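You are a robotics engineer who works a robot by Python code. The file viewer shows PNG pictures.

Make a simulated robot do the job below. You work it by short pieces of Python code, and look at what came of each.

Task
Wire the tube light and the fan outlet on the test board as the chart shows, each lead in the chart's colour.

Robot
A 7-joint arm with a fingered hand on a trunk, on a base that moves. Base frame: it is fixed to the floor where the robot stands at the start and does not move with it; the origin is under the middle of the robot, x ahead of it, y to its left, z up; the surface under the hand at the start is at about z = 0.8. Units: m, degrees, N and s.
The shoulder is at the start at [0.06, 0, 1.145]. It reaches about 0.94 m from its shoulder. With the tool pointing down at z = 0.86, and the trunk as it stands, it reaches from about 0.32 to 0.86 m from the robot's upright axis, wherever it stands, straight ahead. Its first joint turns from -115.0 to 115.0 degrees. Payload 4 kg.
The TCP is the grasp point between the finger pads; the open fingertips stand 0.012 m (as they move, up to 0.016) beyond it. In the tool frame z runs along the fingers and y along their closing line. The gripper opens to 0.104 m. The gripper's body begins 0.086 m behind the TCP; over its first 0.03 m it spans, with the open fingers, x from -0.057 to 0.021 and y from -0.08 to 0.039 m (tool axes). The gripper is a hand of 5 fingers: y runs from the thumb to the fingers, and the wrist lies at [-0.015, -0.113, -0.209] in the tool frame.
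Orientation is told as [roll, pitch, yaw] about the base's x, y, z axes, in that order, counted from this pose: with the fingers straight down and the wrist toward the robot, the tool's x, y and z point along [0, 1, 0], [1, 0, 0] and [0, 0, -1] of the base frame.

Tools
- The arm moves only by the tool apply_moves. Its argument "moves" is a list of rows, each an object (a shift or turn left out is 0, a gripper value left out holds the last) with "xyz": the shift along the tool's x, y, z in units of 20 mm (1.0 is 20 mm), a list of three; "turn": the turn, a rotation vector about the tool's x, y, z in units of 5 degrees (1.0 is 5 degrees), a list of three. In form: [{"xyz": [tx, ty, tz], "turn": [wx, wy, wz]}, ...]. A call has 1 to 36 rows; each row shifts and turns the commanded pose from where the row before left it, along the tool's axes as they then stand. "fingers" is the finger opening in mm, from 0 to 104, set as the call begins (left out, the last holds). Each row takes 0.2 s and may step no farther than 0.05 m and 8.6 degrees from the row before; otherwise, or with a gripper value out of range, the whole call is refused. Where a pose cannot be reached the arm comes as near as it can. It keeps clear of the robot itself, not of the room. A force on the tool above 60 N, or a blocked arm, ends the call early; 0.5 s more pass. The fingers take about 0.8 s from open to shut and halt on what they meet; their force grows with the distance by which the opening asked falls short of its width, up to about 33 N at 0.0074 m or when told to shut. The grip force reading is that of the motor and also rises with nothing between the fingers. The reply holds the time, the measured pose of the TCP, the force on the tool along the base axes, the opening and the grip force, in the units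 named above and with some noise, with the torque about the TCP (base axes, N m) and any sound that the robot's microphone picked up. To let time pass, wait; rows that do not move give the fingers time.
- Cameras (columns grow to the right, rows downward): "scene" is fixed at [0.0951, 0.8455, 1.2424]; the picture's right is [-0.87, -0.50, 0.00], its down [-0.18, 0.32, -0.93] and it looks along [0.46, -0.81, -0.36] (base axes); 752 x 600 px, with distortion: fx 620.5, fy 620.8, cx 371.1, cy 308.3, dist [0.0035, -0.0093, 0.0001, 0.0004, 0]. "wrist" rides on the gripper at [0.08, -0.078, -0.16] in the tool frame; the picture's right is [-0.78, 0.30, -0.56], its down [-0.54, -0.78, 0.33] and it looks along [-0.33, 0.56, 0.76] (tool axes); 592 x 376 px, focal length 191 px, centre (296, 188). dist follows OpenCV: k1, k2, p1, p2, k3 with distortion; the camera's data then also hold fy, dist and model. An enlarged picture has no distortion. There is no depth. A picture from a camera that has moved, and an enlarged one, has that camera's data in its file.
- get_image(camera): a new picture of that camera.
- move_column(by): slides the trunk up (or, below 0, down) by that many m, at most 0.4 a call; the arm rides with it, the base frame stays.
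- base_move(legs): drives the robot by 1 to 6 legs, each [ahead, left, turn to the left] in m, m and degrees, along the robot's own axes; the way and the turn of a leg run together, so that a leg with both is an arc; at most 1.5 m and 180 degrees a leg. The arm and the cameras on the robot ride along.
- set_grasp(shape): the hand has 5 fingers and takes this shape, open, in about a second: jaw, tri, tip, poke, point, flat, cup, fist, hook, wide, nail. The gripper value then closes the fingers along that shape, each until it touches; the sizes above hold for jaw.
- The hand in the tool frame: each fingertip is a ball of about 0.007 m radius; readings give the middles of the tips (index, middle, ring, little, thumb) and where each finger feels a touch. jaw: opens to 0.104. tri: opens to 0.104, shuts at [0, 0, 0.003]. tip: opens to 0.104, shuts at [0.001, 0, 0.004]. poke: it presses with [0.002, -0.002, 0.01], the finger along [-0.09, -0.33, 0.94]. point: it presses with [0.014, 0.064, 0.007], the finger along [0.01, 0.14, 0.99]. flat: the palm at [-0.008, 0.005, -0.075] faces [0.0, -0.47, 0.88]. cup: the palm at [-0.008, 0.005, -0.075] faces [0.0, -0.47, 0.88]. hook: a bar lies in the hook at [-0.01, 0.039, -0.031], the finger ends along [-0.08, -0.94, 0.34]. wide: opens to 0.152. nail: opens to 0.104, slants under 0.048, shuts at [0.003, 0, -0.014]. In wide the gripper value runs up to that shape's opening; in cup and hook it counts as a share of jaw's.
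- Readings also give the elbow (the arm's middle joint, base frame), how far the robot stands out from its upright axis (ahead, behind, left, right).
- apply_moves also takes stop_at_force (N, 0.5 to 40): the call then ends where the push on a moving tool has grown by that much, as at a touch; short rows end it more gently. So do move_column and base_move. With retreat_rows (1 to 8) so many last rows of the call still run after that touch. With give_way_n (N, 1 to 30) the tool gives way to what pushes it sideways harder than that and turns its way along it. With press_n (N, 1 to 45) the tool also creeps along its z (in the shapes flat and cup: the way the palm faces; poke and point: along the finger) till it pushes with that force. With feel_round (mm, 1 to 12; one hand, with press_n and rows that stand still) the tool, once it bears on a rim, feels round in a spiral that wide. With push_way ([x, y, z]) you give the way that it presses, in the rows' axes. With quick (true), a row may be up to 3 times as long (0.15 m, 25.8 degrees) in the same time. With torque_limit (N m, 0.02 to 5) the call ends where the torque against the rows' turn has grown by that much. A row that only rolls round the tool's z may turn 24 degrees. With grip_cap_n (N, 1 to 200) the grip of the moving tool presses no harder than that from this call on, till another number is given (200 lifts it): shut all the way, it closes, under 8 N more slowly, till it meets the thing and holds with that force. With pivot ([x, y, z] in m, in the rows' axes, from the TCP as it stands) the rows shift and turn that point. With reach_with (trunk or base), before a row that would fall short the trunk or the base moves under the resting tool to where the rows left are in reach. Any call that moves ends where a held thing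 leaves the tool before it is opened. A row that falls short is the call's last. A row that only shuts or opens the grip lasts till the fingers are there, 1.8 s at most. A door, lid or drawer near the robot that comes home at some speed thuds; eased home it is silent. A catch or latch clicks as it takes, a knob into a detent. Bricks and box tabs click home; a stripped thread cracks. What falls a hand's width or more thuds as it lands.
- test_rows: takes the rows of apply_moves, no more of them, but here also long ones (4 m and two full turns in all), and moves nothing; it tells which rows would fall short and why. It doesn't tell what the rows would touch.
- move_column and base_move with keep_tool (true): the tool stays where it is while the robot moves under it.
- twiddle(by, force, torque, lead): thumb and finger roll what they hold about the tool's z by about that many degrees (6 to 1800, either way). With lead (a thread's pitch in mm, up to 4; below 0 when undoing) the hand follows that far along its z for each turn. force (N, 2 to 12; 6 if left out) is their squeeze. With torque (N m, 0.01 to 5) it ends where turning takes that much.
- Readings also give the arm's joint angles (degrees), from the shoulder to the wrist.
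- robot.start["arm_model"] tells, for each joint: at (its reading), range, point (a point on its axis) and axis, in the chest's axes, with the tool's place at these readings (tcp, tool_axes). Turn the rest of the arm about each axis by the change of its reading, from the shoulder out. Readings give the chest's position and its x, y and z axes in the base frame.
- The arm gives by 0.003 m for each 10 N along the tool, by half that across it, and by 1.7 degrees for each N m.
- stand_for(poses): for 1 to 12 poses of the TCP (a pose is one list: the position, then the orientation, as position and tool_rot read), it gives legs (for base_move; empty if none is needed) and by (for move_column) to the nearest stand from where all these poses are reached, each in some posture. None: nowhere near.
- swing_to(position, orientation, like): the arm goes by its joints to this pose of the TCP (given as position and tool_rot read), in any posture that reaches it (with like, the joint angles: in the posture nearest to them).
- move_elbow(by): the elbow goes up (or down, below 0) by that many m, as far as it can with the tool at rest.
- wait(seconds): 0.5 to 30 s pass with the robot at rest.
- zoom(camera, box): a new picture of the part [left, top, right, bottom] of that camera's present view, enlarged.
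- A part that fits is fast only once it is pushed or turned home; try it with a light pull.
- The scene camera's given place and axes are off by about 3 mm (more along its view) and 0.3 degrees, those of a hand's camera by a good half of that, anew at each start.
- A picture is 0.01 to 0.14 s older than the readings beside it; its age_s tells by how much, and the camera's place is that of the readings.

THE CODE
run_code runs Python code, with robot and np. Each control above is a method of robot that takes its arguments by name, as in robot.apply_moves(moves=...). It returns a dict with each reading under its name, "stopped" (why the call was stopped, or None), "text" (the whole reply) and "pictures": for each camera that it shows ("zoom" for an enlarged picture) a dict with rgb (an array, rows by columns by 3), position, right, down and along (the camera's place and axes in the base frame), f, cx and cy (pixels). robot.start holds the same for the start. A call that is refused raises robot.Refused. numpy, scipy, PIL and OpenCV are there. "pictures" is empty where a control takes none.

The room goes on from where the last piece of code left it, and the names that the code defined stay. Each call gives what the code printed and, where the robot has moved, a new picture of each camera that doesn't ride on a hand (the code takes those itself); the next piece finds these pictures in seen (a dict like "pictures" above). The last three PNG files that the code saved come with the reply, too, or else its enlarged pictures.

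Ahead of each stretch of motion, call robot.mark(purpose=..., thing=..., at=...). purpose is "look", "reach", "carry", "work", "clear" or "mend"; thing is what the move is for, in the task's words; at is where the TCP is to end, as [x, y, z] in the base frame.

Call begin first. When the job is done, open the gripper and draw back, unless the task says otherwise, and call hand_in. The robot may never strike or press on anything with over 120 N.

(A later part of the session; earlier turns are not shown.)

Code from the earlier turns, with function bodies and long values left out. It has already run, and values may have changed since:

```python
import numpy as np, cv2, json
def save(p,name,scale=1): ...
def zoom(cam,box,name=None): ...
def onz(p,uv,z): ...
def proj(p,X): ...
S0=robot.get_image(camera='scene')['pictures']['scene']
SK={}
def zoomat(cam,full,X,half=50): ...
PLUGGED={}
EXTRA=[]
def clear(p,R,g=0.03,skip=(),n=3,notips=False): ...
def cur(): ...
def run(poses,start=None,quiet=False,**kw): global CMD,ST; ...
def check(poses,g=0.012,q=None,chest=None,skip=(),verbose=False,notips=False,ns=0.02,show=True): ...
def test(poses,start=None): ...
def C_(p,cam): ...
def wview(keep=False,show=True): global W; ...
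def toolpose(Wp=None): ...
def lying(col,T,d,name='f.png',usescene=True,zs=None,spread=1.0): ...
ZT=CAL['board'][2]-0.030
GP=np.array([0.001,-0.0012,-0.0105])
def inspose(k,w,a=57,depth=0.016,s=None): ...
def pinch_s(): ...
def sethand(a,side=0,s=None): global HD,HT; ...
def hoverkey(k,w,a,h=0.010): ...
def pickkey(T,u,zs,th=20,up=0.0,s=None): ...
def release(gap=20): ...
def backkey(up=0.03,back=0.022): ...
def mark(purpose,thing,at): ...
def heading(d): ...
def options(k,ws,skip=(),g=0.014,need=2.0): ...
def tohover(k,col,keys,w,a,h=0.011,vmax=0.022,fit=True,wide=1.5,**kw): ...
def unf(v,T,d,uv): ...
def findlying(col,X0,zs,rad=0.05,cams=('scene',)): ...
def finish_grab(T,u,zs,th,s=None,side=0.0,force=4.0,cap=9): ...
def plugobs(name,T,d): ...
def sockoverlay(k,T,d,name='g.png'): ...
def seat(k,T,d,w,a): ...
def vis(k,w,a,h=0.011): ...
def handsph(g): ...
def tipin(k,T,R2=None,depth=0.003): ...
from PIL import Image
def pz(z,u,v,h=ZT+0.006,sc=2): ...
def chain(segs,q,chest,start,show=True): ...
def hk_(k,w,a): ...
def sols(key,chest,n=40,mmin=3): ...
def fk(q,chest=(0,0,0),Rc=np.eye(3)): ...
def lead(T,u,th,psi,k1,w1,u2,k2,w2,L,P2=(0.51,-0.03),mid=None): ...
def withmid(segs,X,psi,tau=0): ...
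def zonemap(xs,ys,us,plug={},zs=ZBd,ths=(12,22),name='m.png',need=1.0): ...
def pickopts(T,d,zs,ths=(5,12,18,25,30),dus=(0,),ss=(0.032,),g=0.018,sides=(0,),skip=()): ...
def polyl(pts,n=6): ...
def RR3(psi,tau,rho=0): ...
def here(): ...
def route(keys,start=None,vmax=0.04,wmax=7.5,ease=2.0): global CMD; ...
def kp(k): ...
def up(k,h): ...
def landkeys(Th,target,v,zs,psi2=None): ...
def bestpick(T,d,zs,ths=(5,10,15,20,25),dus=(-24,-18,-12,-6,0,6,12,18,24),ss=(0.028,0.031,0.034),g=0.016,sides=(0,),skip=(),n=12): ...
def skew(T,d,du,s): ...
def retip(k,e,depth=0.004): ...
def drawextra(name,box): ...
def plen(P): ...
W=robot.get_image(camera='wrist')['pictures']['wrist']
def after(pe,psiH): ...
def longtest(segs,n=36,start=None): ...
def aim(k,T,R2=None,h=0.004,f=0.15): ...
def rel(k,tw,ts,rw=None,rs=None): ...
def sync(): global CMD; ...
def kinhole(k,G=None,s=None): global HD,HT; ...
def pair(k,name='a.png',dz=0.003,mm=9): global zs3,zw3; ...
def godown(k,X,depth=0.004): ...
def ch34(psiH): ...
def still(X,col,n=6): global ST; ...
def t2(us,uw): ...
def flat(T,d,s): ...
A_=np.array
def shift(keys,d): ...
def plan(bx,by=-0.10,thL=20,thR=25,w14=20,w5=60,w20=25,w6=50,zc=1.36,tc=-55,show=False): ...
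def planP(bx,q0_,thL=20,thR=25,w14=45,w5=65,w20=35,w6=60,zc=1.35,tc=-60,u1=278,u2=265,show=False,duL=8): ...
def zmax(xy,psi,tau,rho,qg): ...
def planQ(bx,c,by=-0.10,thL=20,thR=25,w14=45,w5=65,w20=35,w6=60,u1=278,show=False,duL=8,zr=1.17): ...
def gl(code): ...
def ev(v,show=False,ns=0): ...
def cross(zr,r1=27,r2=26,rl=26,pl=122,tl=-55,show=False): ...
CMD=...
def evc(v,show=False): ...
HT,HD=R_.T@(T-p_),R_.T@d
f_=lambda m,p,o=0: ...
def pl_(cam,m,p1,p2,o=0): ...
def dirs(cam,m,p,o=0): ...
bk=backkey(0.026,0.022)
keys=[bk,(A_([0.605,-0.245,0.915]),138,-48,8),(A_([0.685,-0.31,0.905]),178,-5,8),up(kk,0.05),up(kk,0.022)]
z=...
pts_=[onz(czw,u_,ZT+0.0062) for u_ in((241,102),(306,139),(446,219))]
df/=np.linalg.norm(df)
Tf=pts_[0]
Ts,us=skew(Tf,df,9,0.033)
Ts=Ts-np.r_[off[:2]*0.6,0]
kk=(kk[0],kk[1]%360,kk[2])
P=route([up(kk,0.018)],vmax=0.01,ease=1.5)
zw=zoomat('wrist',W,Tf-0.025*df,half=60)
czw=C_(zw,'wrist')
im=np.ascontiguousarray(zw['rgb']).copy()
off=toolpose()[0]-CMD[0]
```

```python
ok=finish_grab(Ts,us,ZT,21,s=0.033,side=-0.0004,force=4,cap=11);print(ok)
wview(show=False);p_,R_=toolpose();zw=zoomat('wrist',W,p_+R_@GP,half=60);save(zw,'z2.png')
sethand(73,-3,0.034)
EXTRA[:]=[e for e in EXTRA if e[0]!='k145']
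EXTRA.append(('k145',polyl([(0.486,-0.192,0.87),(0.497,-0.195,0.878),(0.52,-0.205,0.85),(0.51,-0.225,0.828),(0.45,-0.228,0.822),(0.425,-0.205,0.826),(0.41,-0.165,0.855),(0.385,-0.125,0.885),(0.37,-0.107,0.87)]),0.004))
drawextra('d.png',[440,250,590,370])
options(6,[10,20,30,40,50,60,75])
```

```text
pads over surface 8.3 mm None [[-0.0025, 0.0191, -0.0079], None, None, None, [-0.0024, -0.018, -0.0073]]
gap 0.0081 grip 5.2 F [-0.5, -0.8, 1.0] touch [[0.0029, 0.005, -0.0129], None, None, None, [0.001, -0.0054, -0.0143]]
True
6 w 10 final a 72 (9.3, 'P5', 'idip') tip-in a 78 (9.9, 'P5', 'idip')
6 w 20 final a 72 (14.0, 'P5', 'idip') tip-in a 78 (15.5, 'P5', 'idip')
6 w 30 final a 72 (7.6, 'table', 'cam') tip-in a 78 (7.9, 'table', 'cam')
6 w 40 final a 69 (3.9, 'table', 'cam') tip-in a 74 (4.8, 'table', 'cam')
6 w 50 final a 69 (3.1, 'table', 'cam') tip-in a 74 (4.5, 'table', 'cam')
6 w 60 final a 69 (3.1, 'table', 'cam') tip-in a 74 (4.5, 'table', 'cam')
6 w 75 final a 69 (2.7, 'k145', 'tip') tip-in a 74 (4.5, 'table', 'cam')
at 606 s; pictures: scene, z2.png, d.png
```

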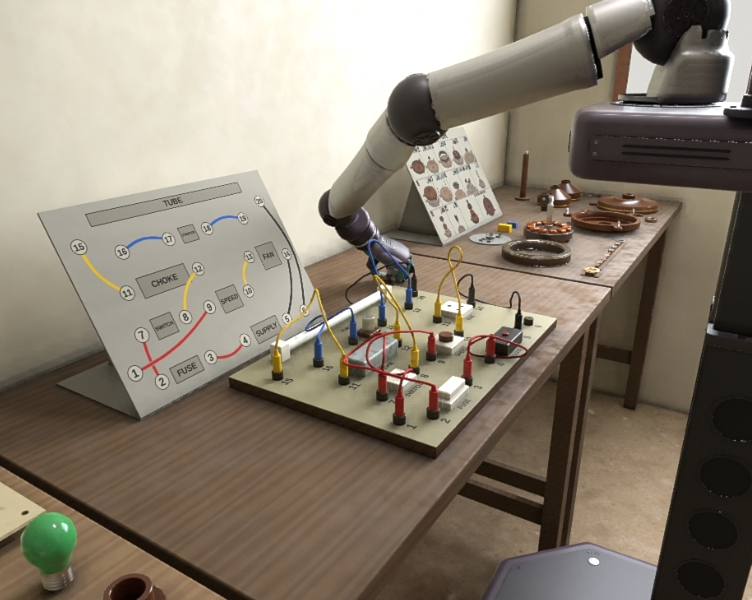

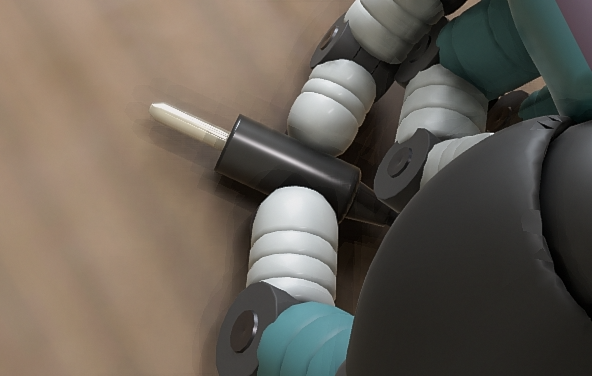

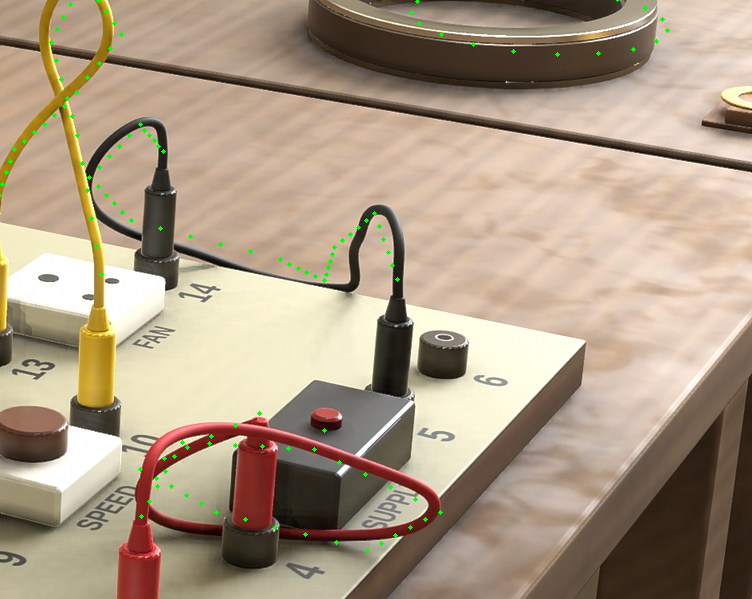

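```python
g_,psi_,tau_=here();psi_%=360
hk=hoverkey(6,38,68,0.011);print(vis(6,38,68))
keys=[(g_+[-0.003,0,0.045],psi_,tau_-3,2),(A_([0.675,-0.305,0.97]),195,-12,18),(A_([0.585,-0.29,1.08]),165,-35,20),(A_([0.45,-0.225,1.03]),138,-54,8)]
P=route(keys+[(hk[0]+[0,0,0.028],hk[1],hk[2]+5),hk],vmax=0.028,ease=2.5);check(P,ns=0);test(P)
```

```text
(np.float64(15.1), 'idip')
rows 27 ik err 0.0000 margin 23 q end [ 37.  95. -25. 104.  68.  88.  76.] clear (6.3, 'table', 'ttip', 0) arm 0.066
every row is in reach
at 606 s; pictures: scene
```

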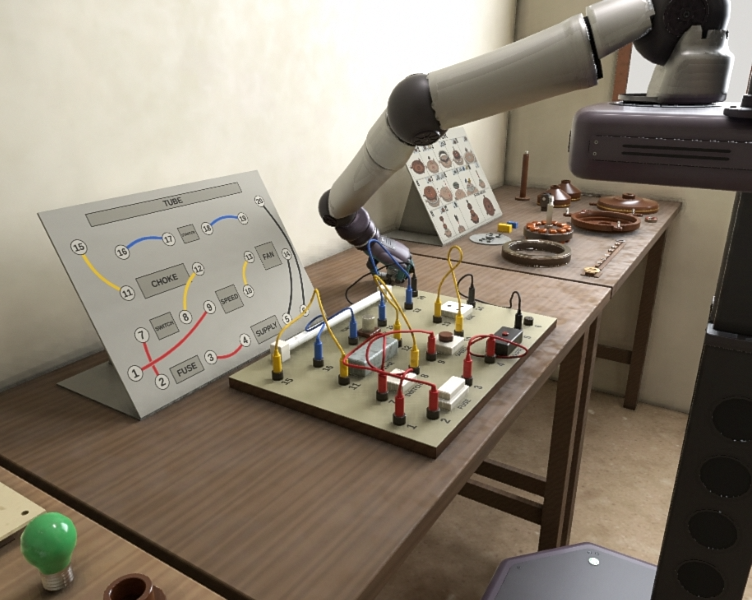

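```python
mark('carry','black plug to socket 6',kp(hk)[0])
T,d=tohover(6,'k',keys,38,68,h=0.011,vmax=0.028)
pair(6,dz=0.005)
z=zoom('scene',[360,200,600,380]);save(z,'z1.png')
```

```text
rows 27 ik err 0.0000 margin 23 q end [ 37.  95. -25. 104.  68.  88.  76.] clear (6.3, 'table', 'ttip', 0) arm 0.066
every row is in reach
t 612.4 pos [0.3768, -0.1516, 0.8717] rot [-67.9, 0.0, 127.9] F [-0.4, 0.1, -0.7] gap 0.0064 grip 4.9 q [37.1, 95.2, -24.7, 104.4, 68.5, 88.2, 76.0] stopped None
{'touch': [[0.0031, 0.0053, -0.0119], None, None, None, [0.0025, -0.0061, -0.0135]], "joints allow a turn about the tool's z of": [40.0, -80.0]}
  off mm [ 0.8903  0.1751 -0.3395] deg [-0.06  0.08 -0.1 ]
rings [] corr [0. 0. 0. 0. 0. 0.] max res 0.0
scores [np.float64(45.7), np.float64(45.6), np.float64(28.7), np.float64(45.6), np.float64(45.6)]
a 75.6 side 0.9 s 33.4 axis off pinch [-0.3  2.   1. ]
tip-socket [-3.8357  4.2145 10.682 ] [-0.115 -0.069 -0.991]
ring expected at [153. 260.] [975. 509.]
at 612 s; pictures: scene, f.png, a.png, z1.png
```

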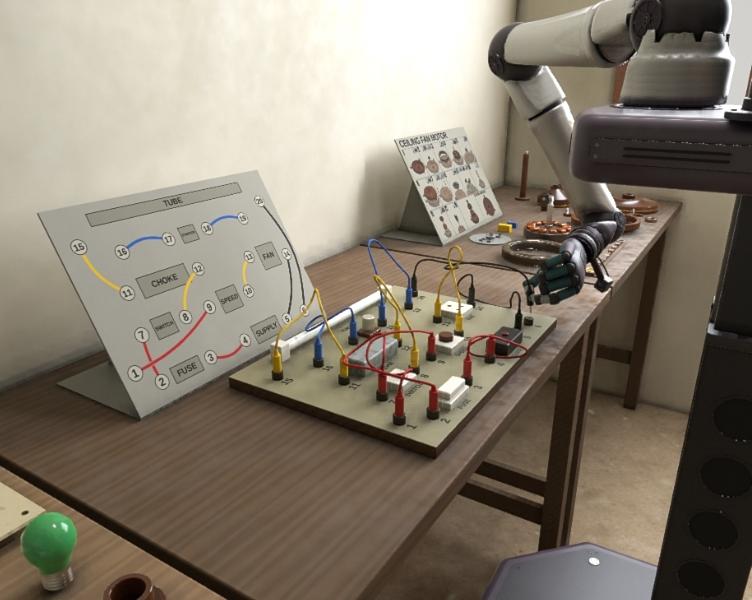

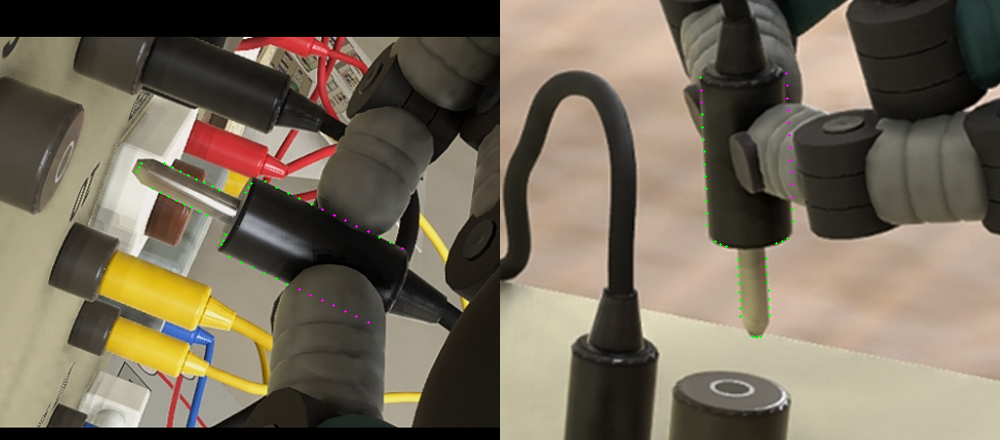

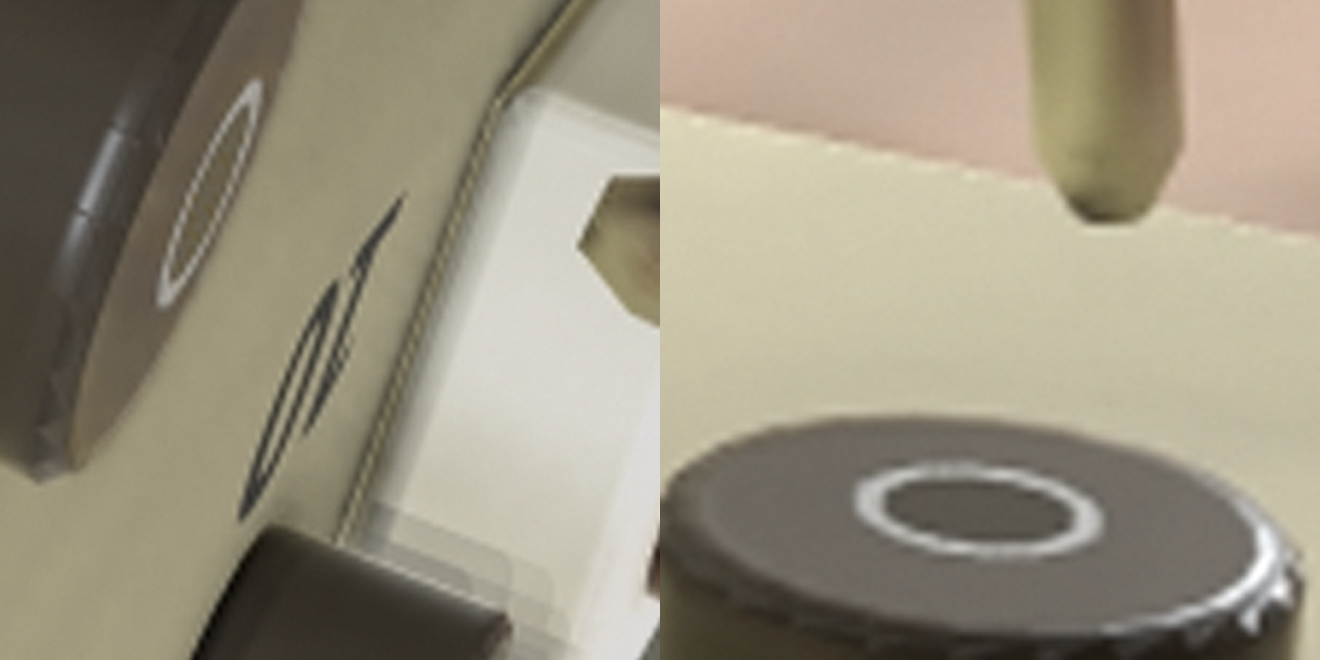

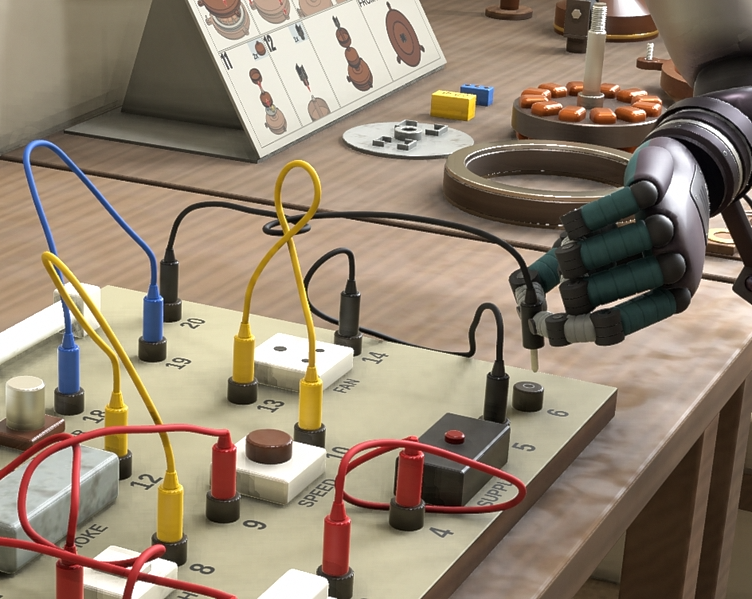

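```python
X=rel(6,(594,212),(1110,215),(210,193),(979,510))
p_,R_=cur();print('tip in hand (by readings)',R_.T@(X-p_),'HT',HT)
G=HT-pinch_s()*HD; s=pinch_s()
mark('work','black plug into socket 6',inspose(6,38,66,s=s)[0])
r=godown(6,X,0.004)
wview(show=False);pair(6)
```

```text
tip-socket [-2.979   1.1838  9.4105] miss [0.0454 0.0454]
tip in hand (by readings) [ 0.0355  0.0002 -0.0023] HT [ 0.033   0.0013 -0.0013]
t 614.0 pos [0.3797, -0.1524, 0.8576] rot [-67.9, -0.1, 127.9] F [-0.3, -0.5, 2.2] gap 0.0065 grip 5.1 q [37.4, 96.9, -23.9, 101.9, 69.0, 87.9, 77.1] stopped None
{'touch': [[0.0032, 0.0046, -0.0123], None, None, None, [0.0016, -0.0053, -0.0127]], "joints allow a turn about the tool's z of": [40.0, -80.0]}
  off mm [ 0.8114  0.5588 -1.0289] deg [ 0.02  0.14 -0.1 ]
ring expected at [227. 290.] [984. 440.]
at 614 s; pictures: scene, a.png
```

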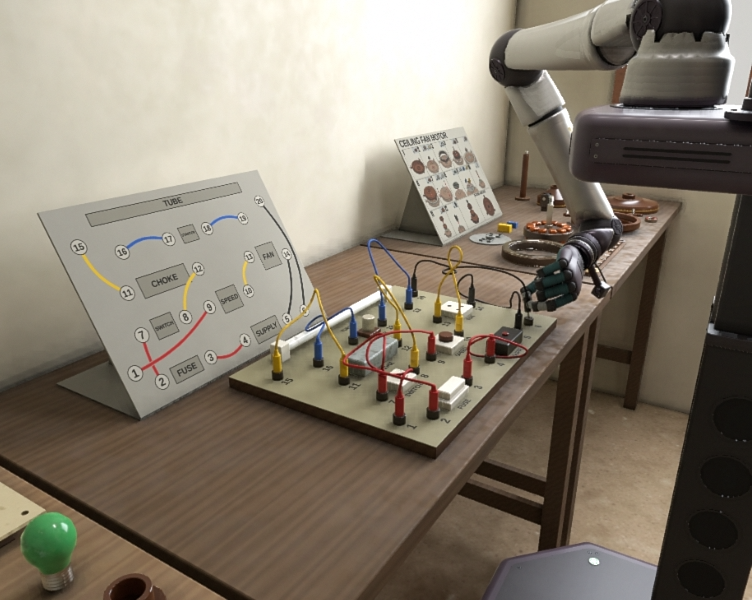

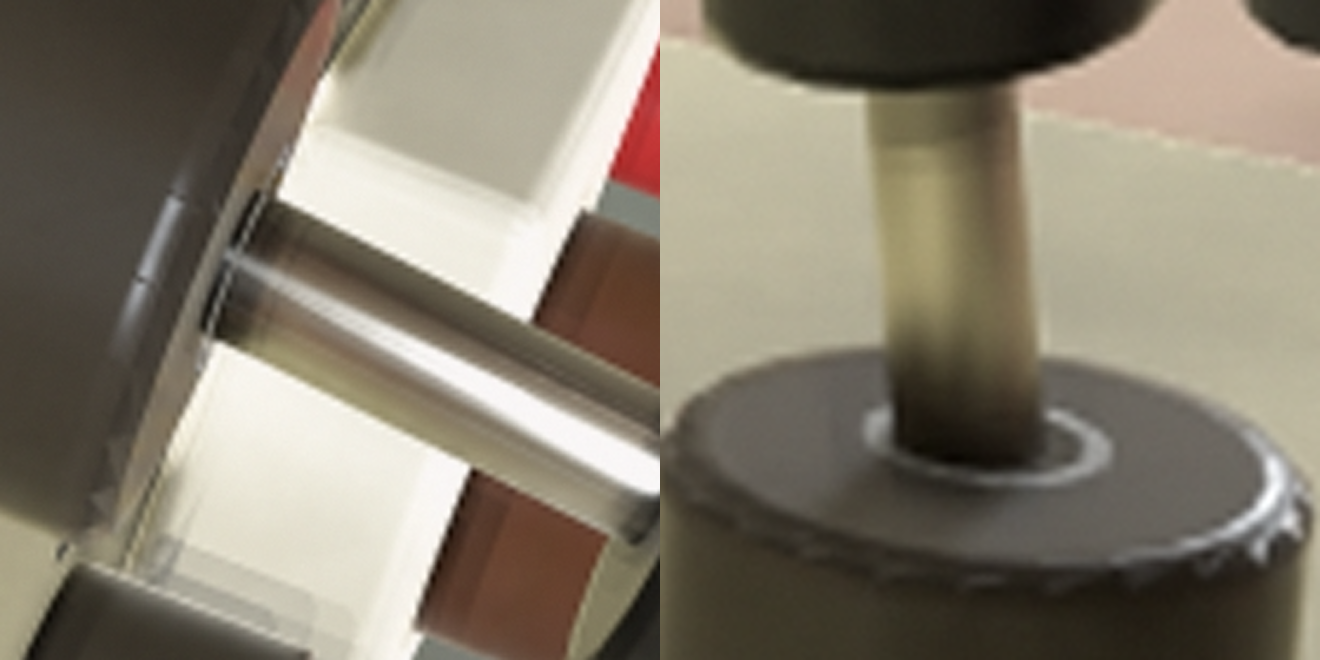

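```python
(ma,mb)=pair.m;a_,b_=C_(zw3,'wrist'),C_(zs3,'scene')
n1=np.cross(dirs(a_,ma,(248,274)),dirs(a_,ma,(640,472)));n2=np.cross(dirs(b_,mb,(967,400),660),dirs(b_,mb,(942,100),660))
dd=np.cross(n1,n2);dd/=np.linalg.norm(dd);dd*=-np.sign(dd[2]);print('lean by pictures',dd)
sync();T,d=kinhole(6,G,s)
if np.linalg.norm(dd-d)<0.09:
    ok=seat(6,T,d,38,66)
    if ok: PLUGGED[6]=1
    wview(show=False)
    z=zoom('scene',[470,250,590,350]);save(z,'z1.png')
```

```text
lean by pictures [-0.143  -0.078  -0.9866]
depth 2.3 lean [-0.147 -0.155] a 80.1 side -1.9
t 617.0 pos [0.3747, -0.1559, 0.8412] rot [-66.4, -0.2, 127.8] F [2.0, 2.1, 15.9] gap 0.0055 grip 27.6 q [37.2, 99.0, -24.5, 99.8, 70.2, 87.4, 78.0] stopped None
{'touch': [[0.0016, 0.0054, -0.0093], None, None, None, [0.0008, -0.005, -0.01]], "joints allow a turn about the tool's z of": [30.0, -90.0], 'heard': 'snap'}
SNAP clear [(14.9, 'table', 'cam')]
at 617 s; pictures: scene, z1.png
```

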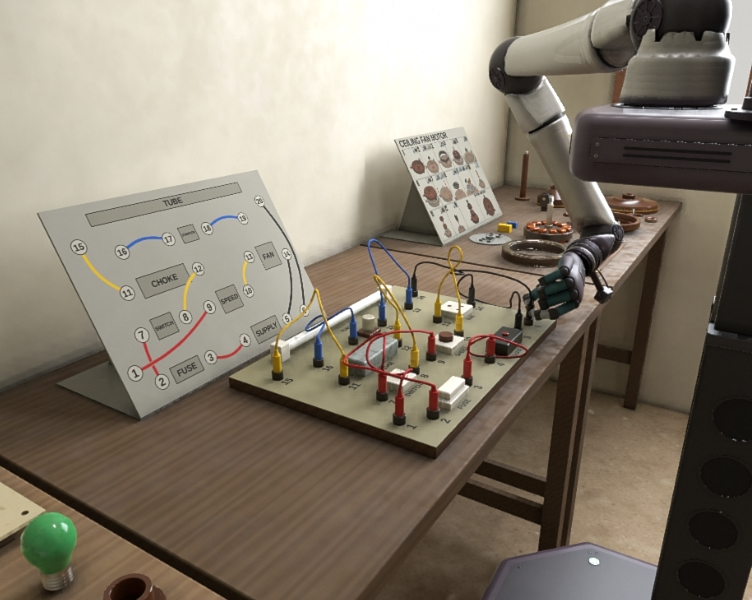

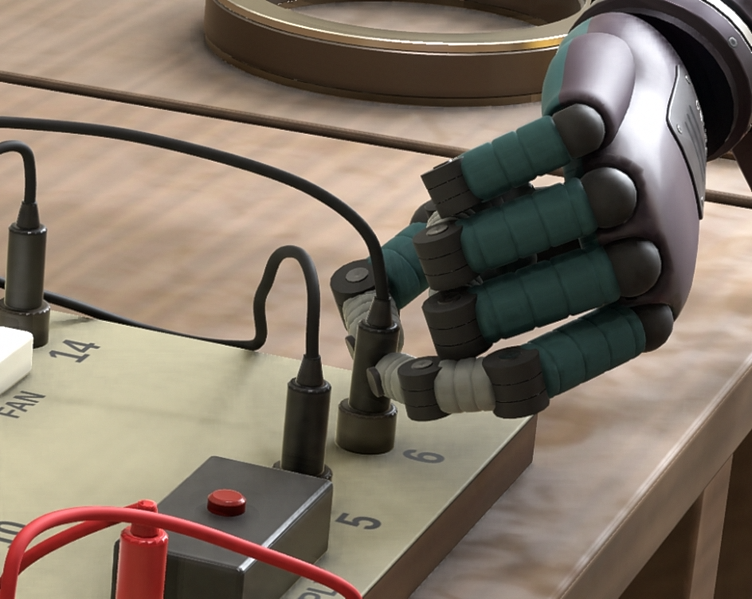

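```python
bk=backkey(0.02,0.036)
k1=(A_([0.345,-0.215,0.90]),130,-60);kend=(A_([0.40,-0.34,1.04]),135,-42)
P=route([bk,k1,kend],vmax=0.035);check(P,0.018,ns=0)
if test(P):
    mark('clear','black plug in socket 6',kp(kend)[0]);release(18)
    P=route([bk,k1,kend],vmax=0.035);n_=next(i for i,(p_,_) in enumerate(P) if np.linalg.norm(p_-P[0][0])>0.07)
    check(P[n_:],0.06,ns=0)
    r=run(P[:n_+1],quiet=True)
    if not r['stopped']: r=run(P[n_+1:],fingers=70)
    wview(show=False);Image.fromarray(W['rgb']).resize((1184,752),Image.BICUBIC).save('w.png')
    z=zoom('scene',[215,220,575,470]);Image.fromarray(z['rgb']).resize((1504,1200),Image.BICUBIC).save('z1.png')
```

```text
rows 10 ik err 0.0002 margin 13 q end [ 25.  70. -53.  99.  52. 102. 104.] clear (5.1, 'P6', 'ttip', 0) arm 0.085
every row is in reach
rows 7 ik err 0.0000 margin 13 q end [ 26.  70. -52.  99.  51. 102. 105.] clear (56.8, 'P6', 'itip', 0) arm 0.179
t 621.4 pos [0.4039, -0.3324, 1.0313] rot [-41.9, -0.1, 135.0] F [-0.5, 1.0, 0.4] gap 0.0702 grip 0.0 q [26.5, 68.9, -51.3, 98.6, 50.3, 101.3, 105.1] stopped None
{"joints allow a turn about the tool's z of": [80.0, -100.0]}
  off mm [-0.745   1.2579 -1.5661] deg [-0.    0.14  0.  ]
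at 621 s; pictures: scene, w.png, z1.png
```

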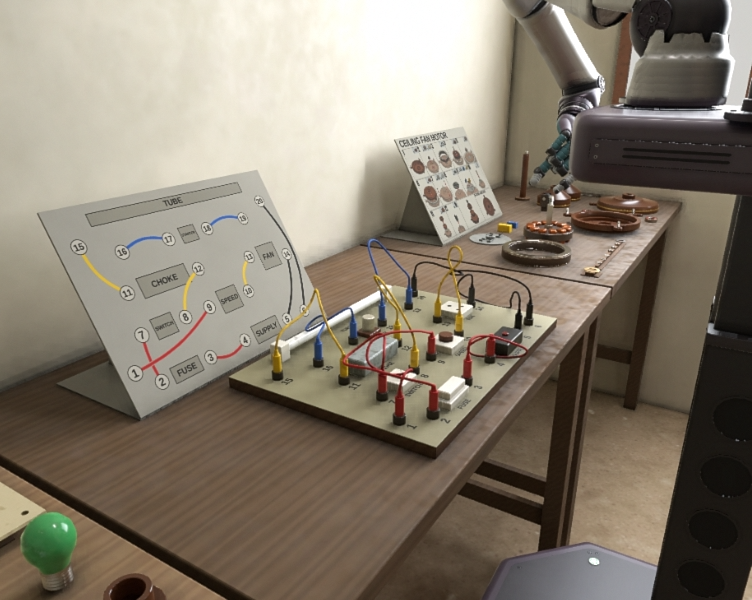

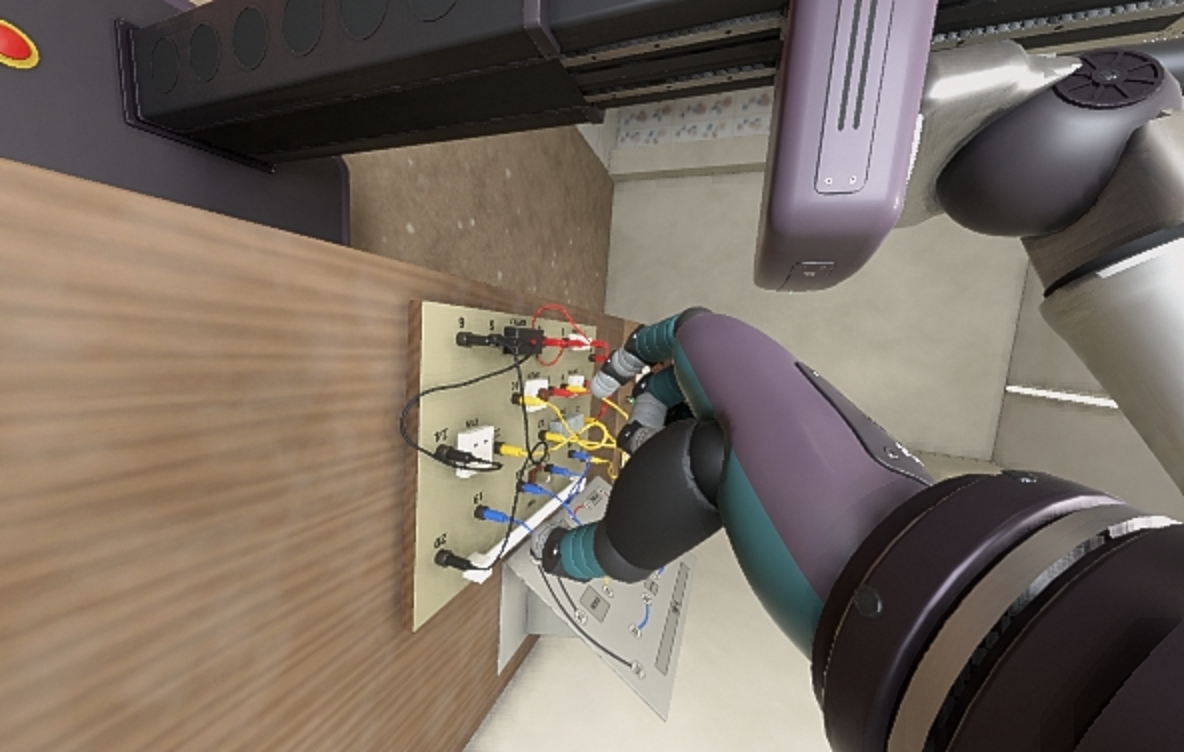

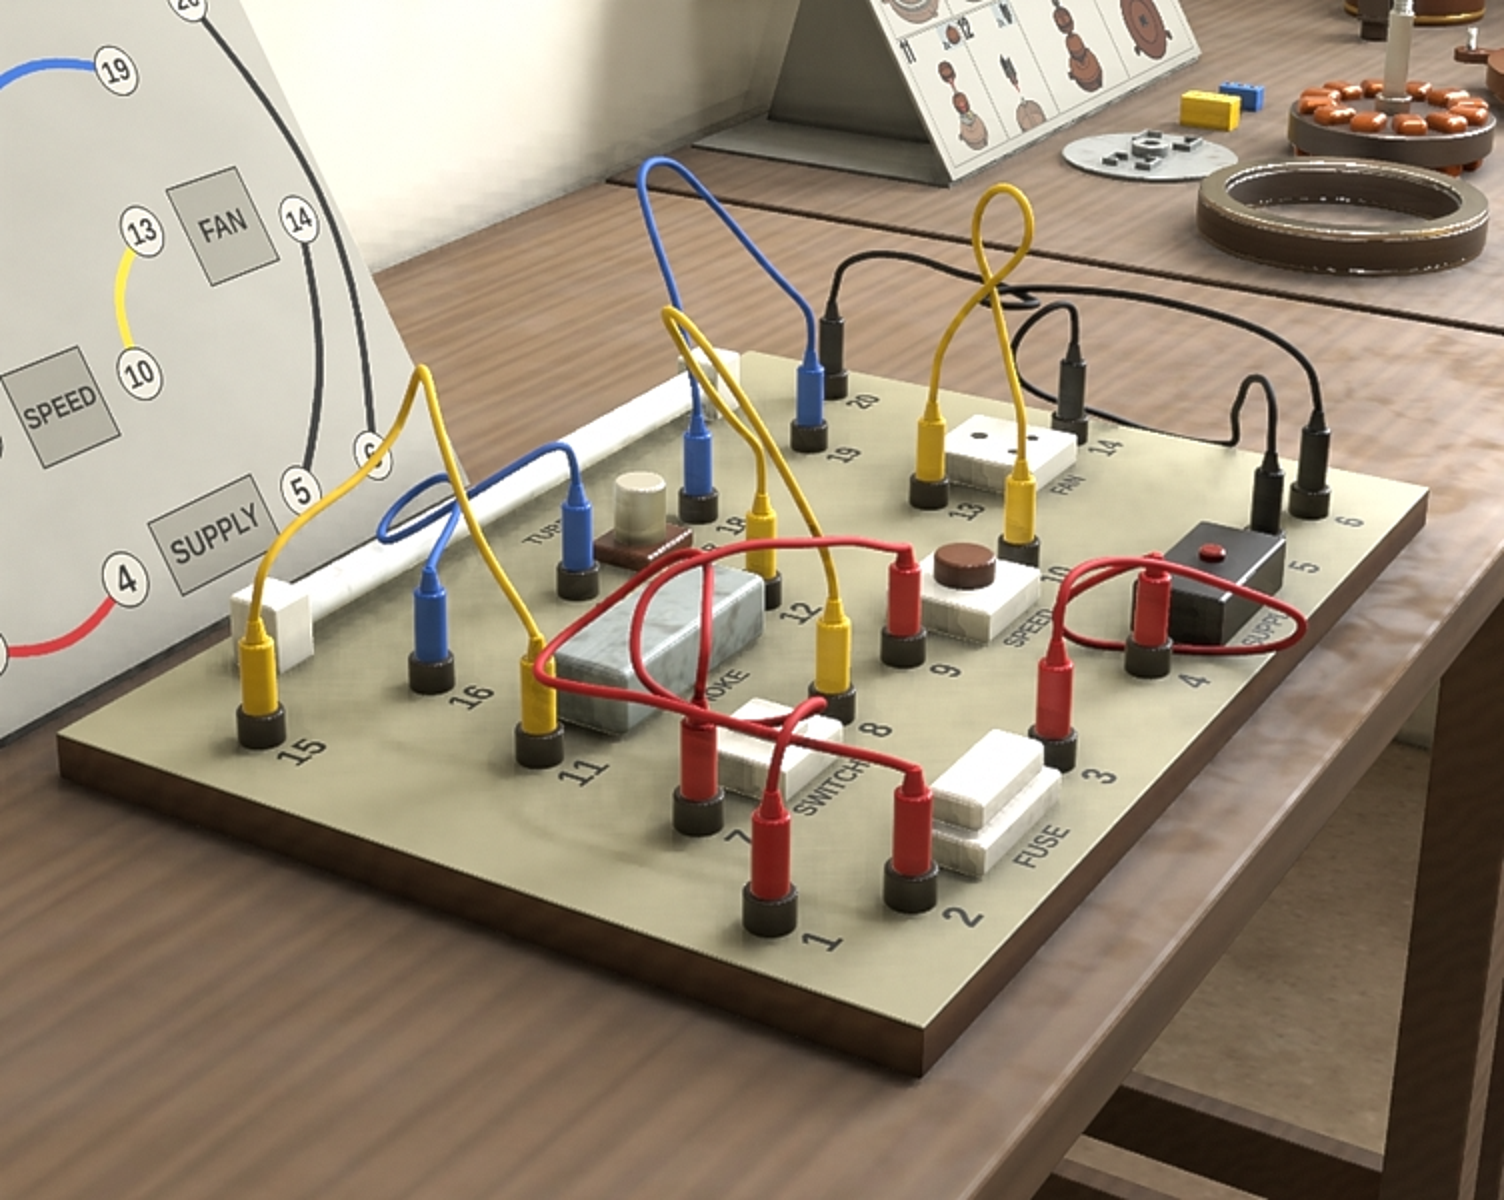

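```python
tiles=[]
for k in range(1,21):
    zz_=zoomat('scene',S0,SK[k]+[0,0,0.012],half=24);c_=proj(C_(zz_,'scene'),SK[k]+[0,0,0.012]).astype(int)
    im=np.pad(zz_['rgb'],((300,300),(300,300),(0,0)))[c_[1]+20:c_[1]+580,c_[0]+120:c_[0]+480];im=cv2.resize(im,(216,336),interpolation=cv2.INTER_AREA)
    cv2.putText(im,str(k),(4,24),0,0.8,(255,0,255),2);tiles.append(im)
tiles.append(tiles[0]*0)
Image.fromarray(np.vstack([np.hstack(tiles[i:i+7]) for i in(0,7,14)])).save('seats.png')
zc_=zoom('scene',[30,160,330,420]);Image.fromarray(zc_['rgb']).resize((1128,900),Image.BICUBIC).save('chart.png')
Sn=robot.get_image(camera='scene')['pictures']['scene']['rgb']
Image.fromarray(np.hstack([S0['rgb'],Sn])).save('cmp.png')
```

```text
at 621 s; pictures: seats.png, chart.png, cmp.png
```

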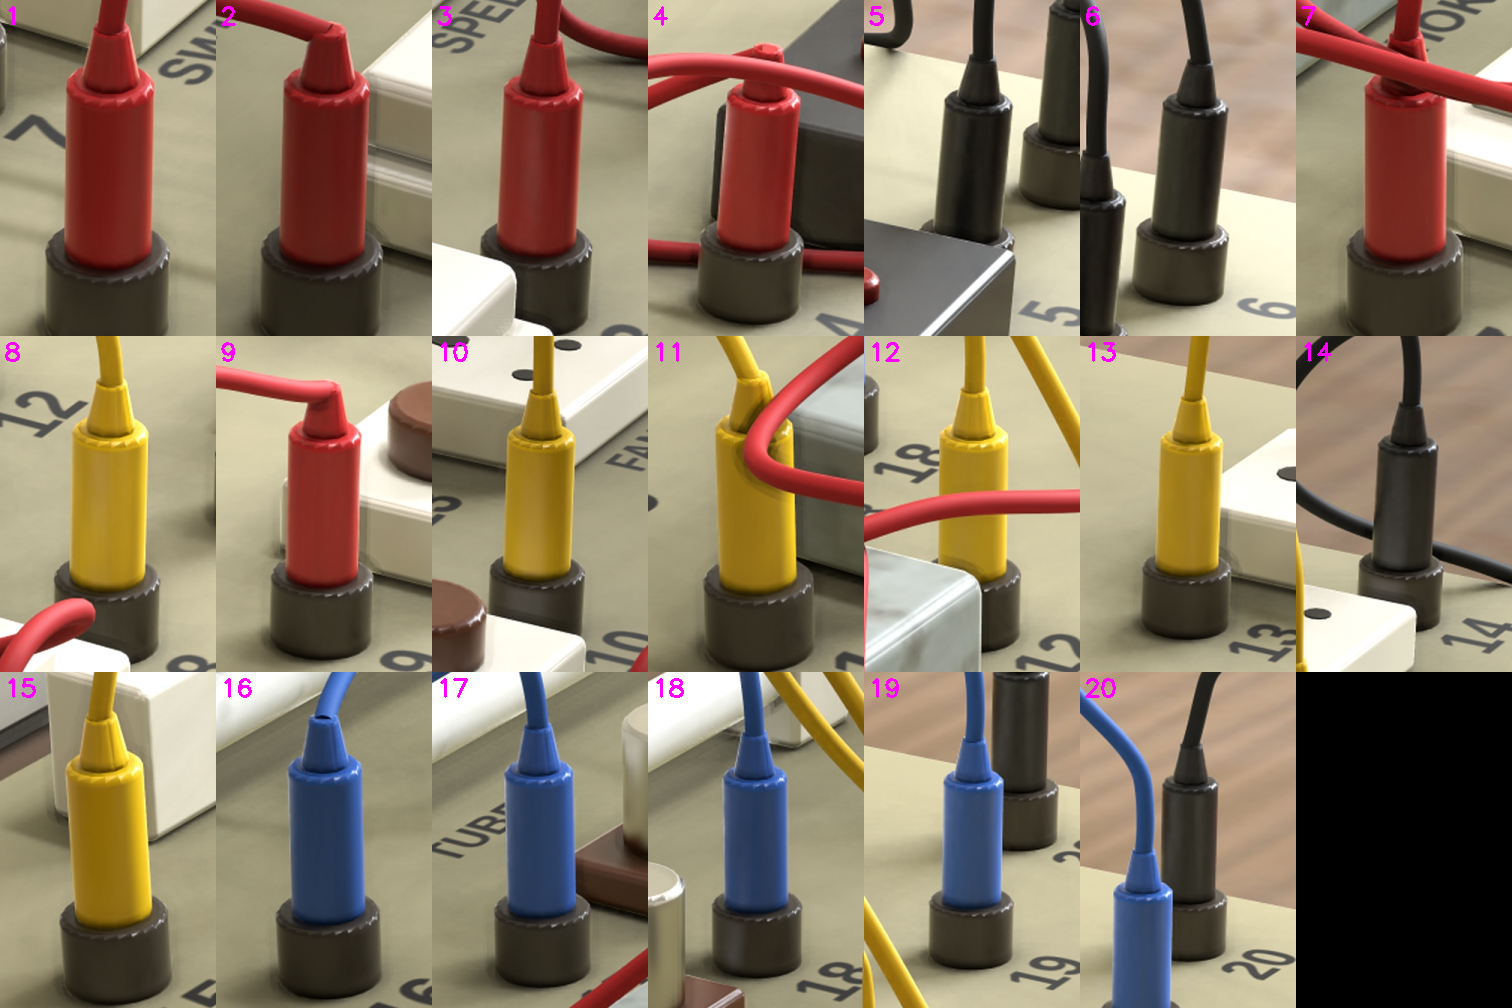

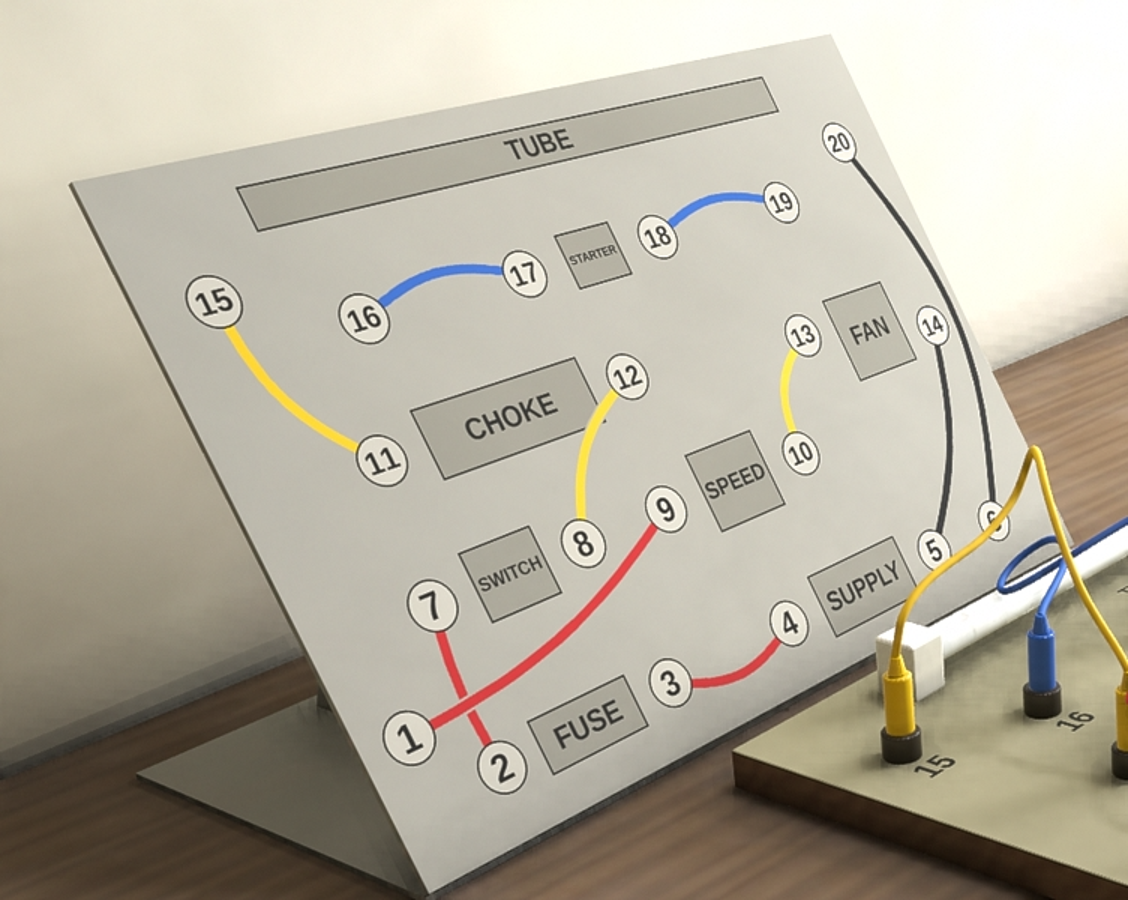

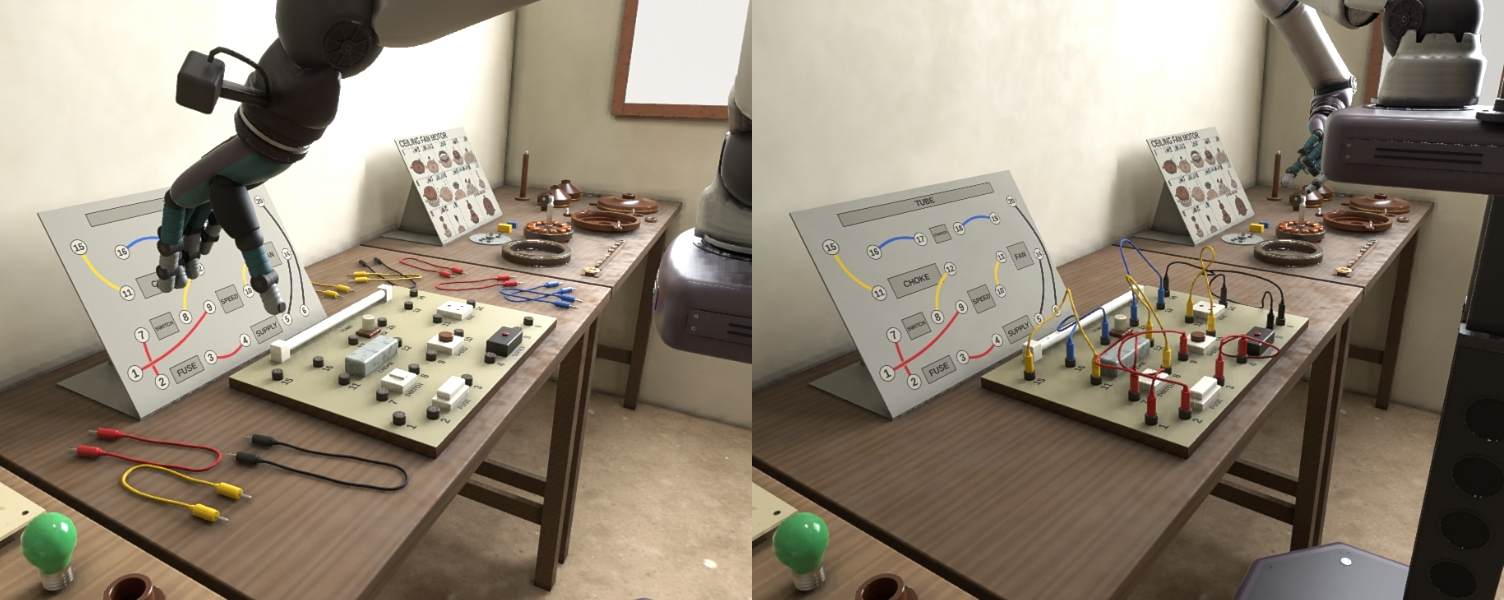

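Request:
hand_in()

```text
Handed in.
```

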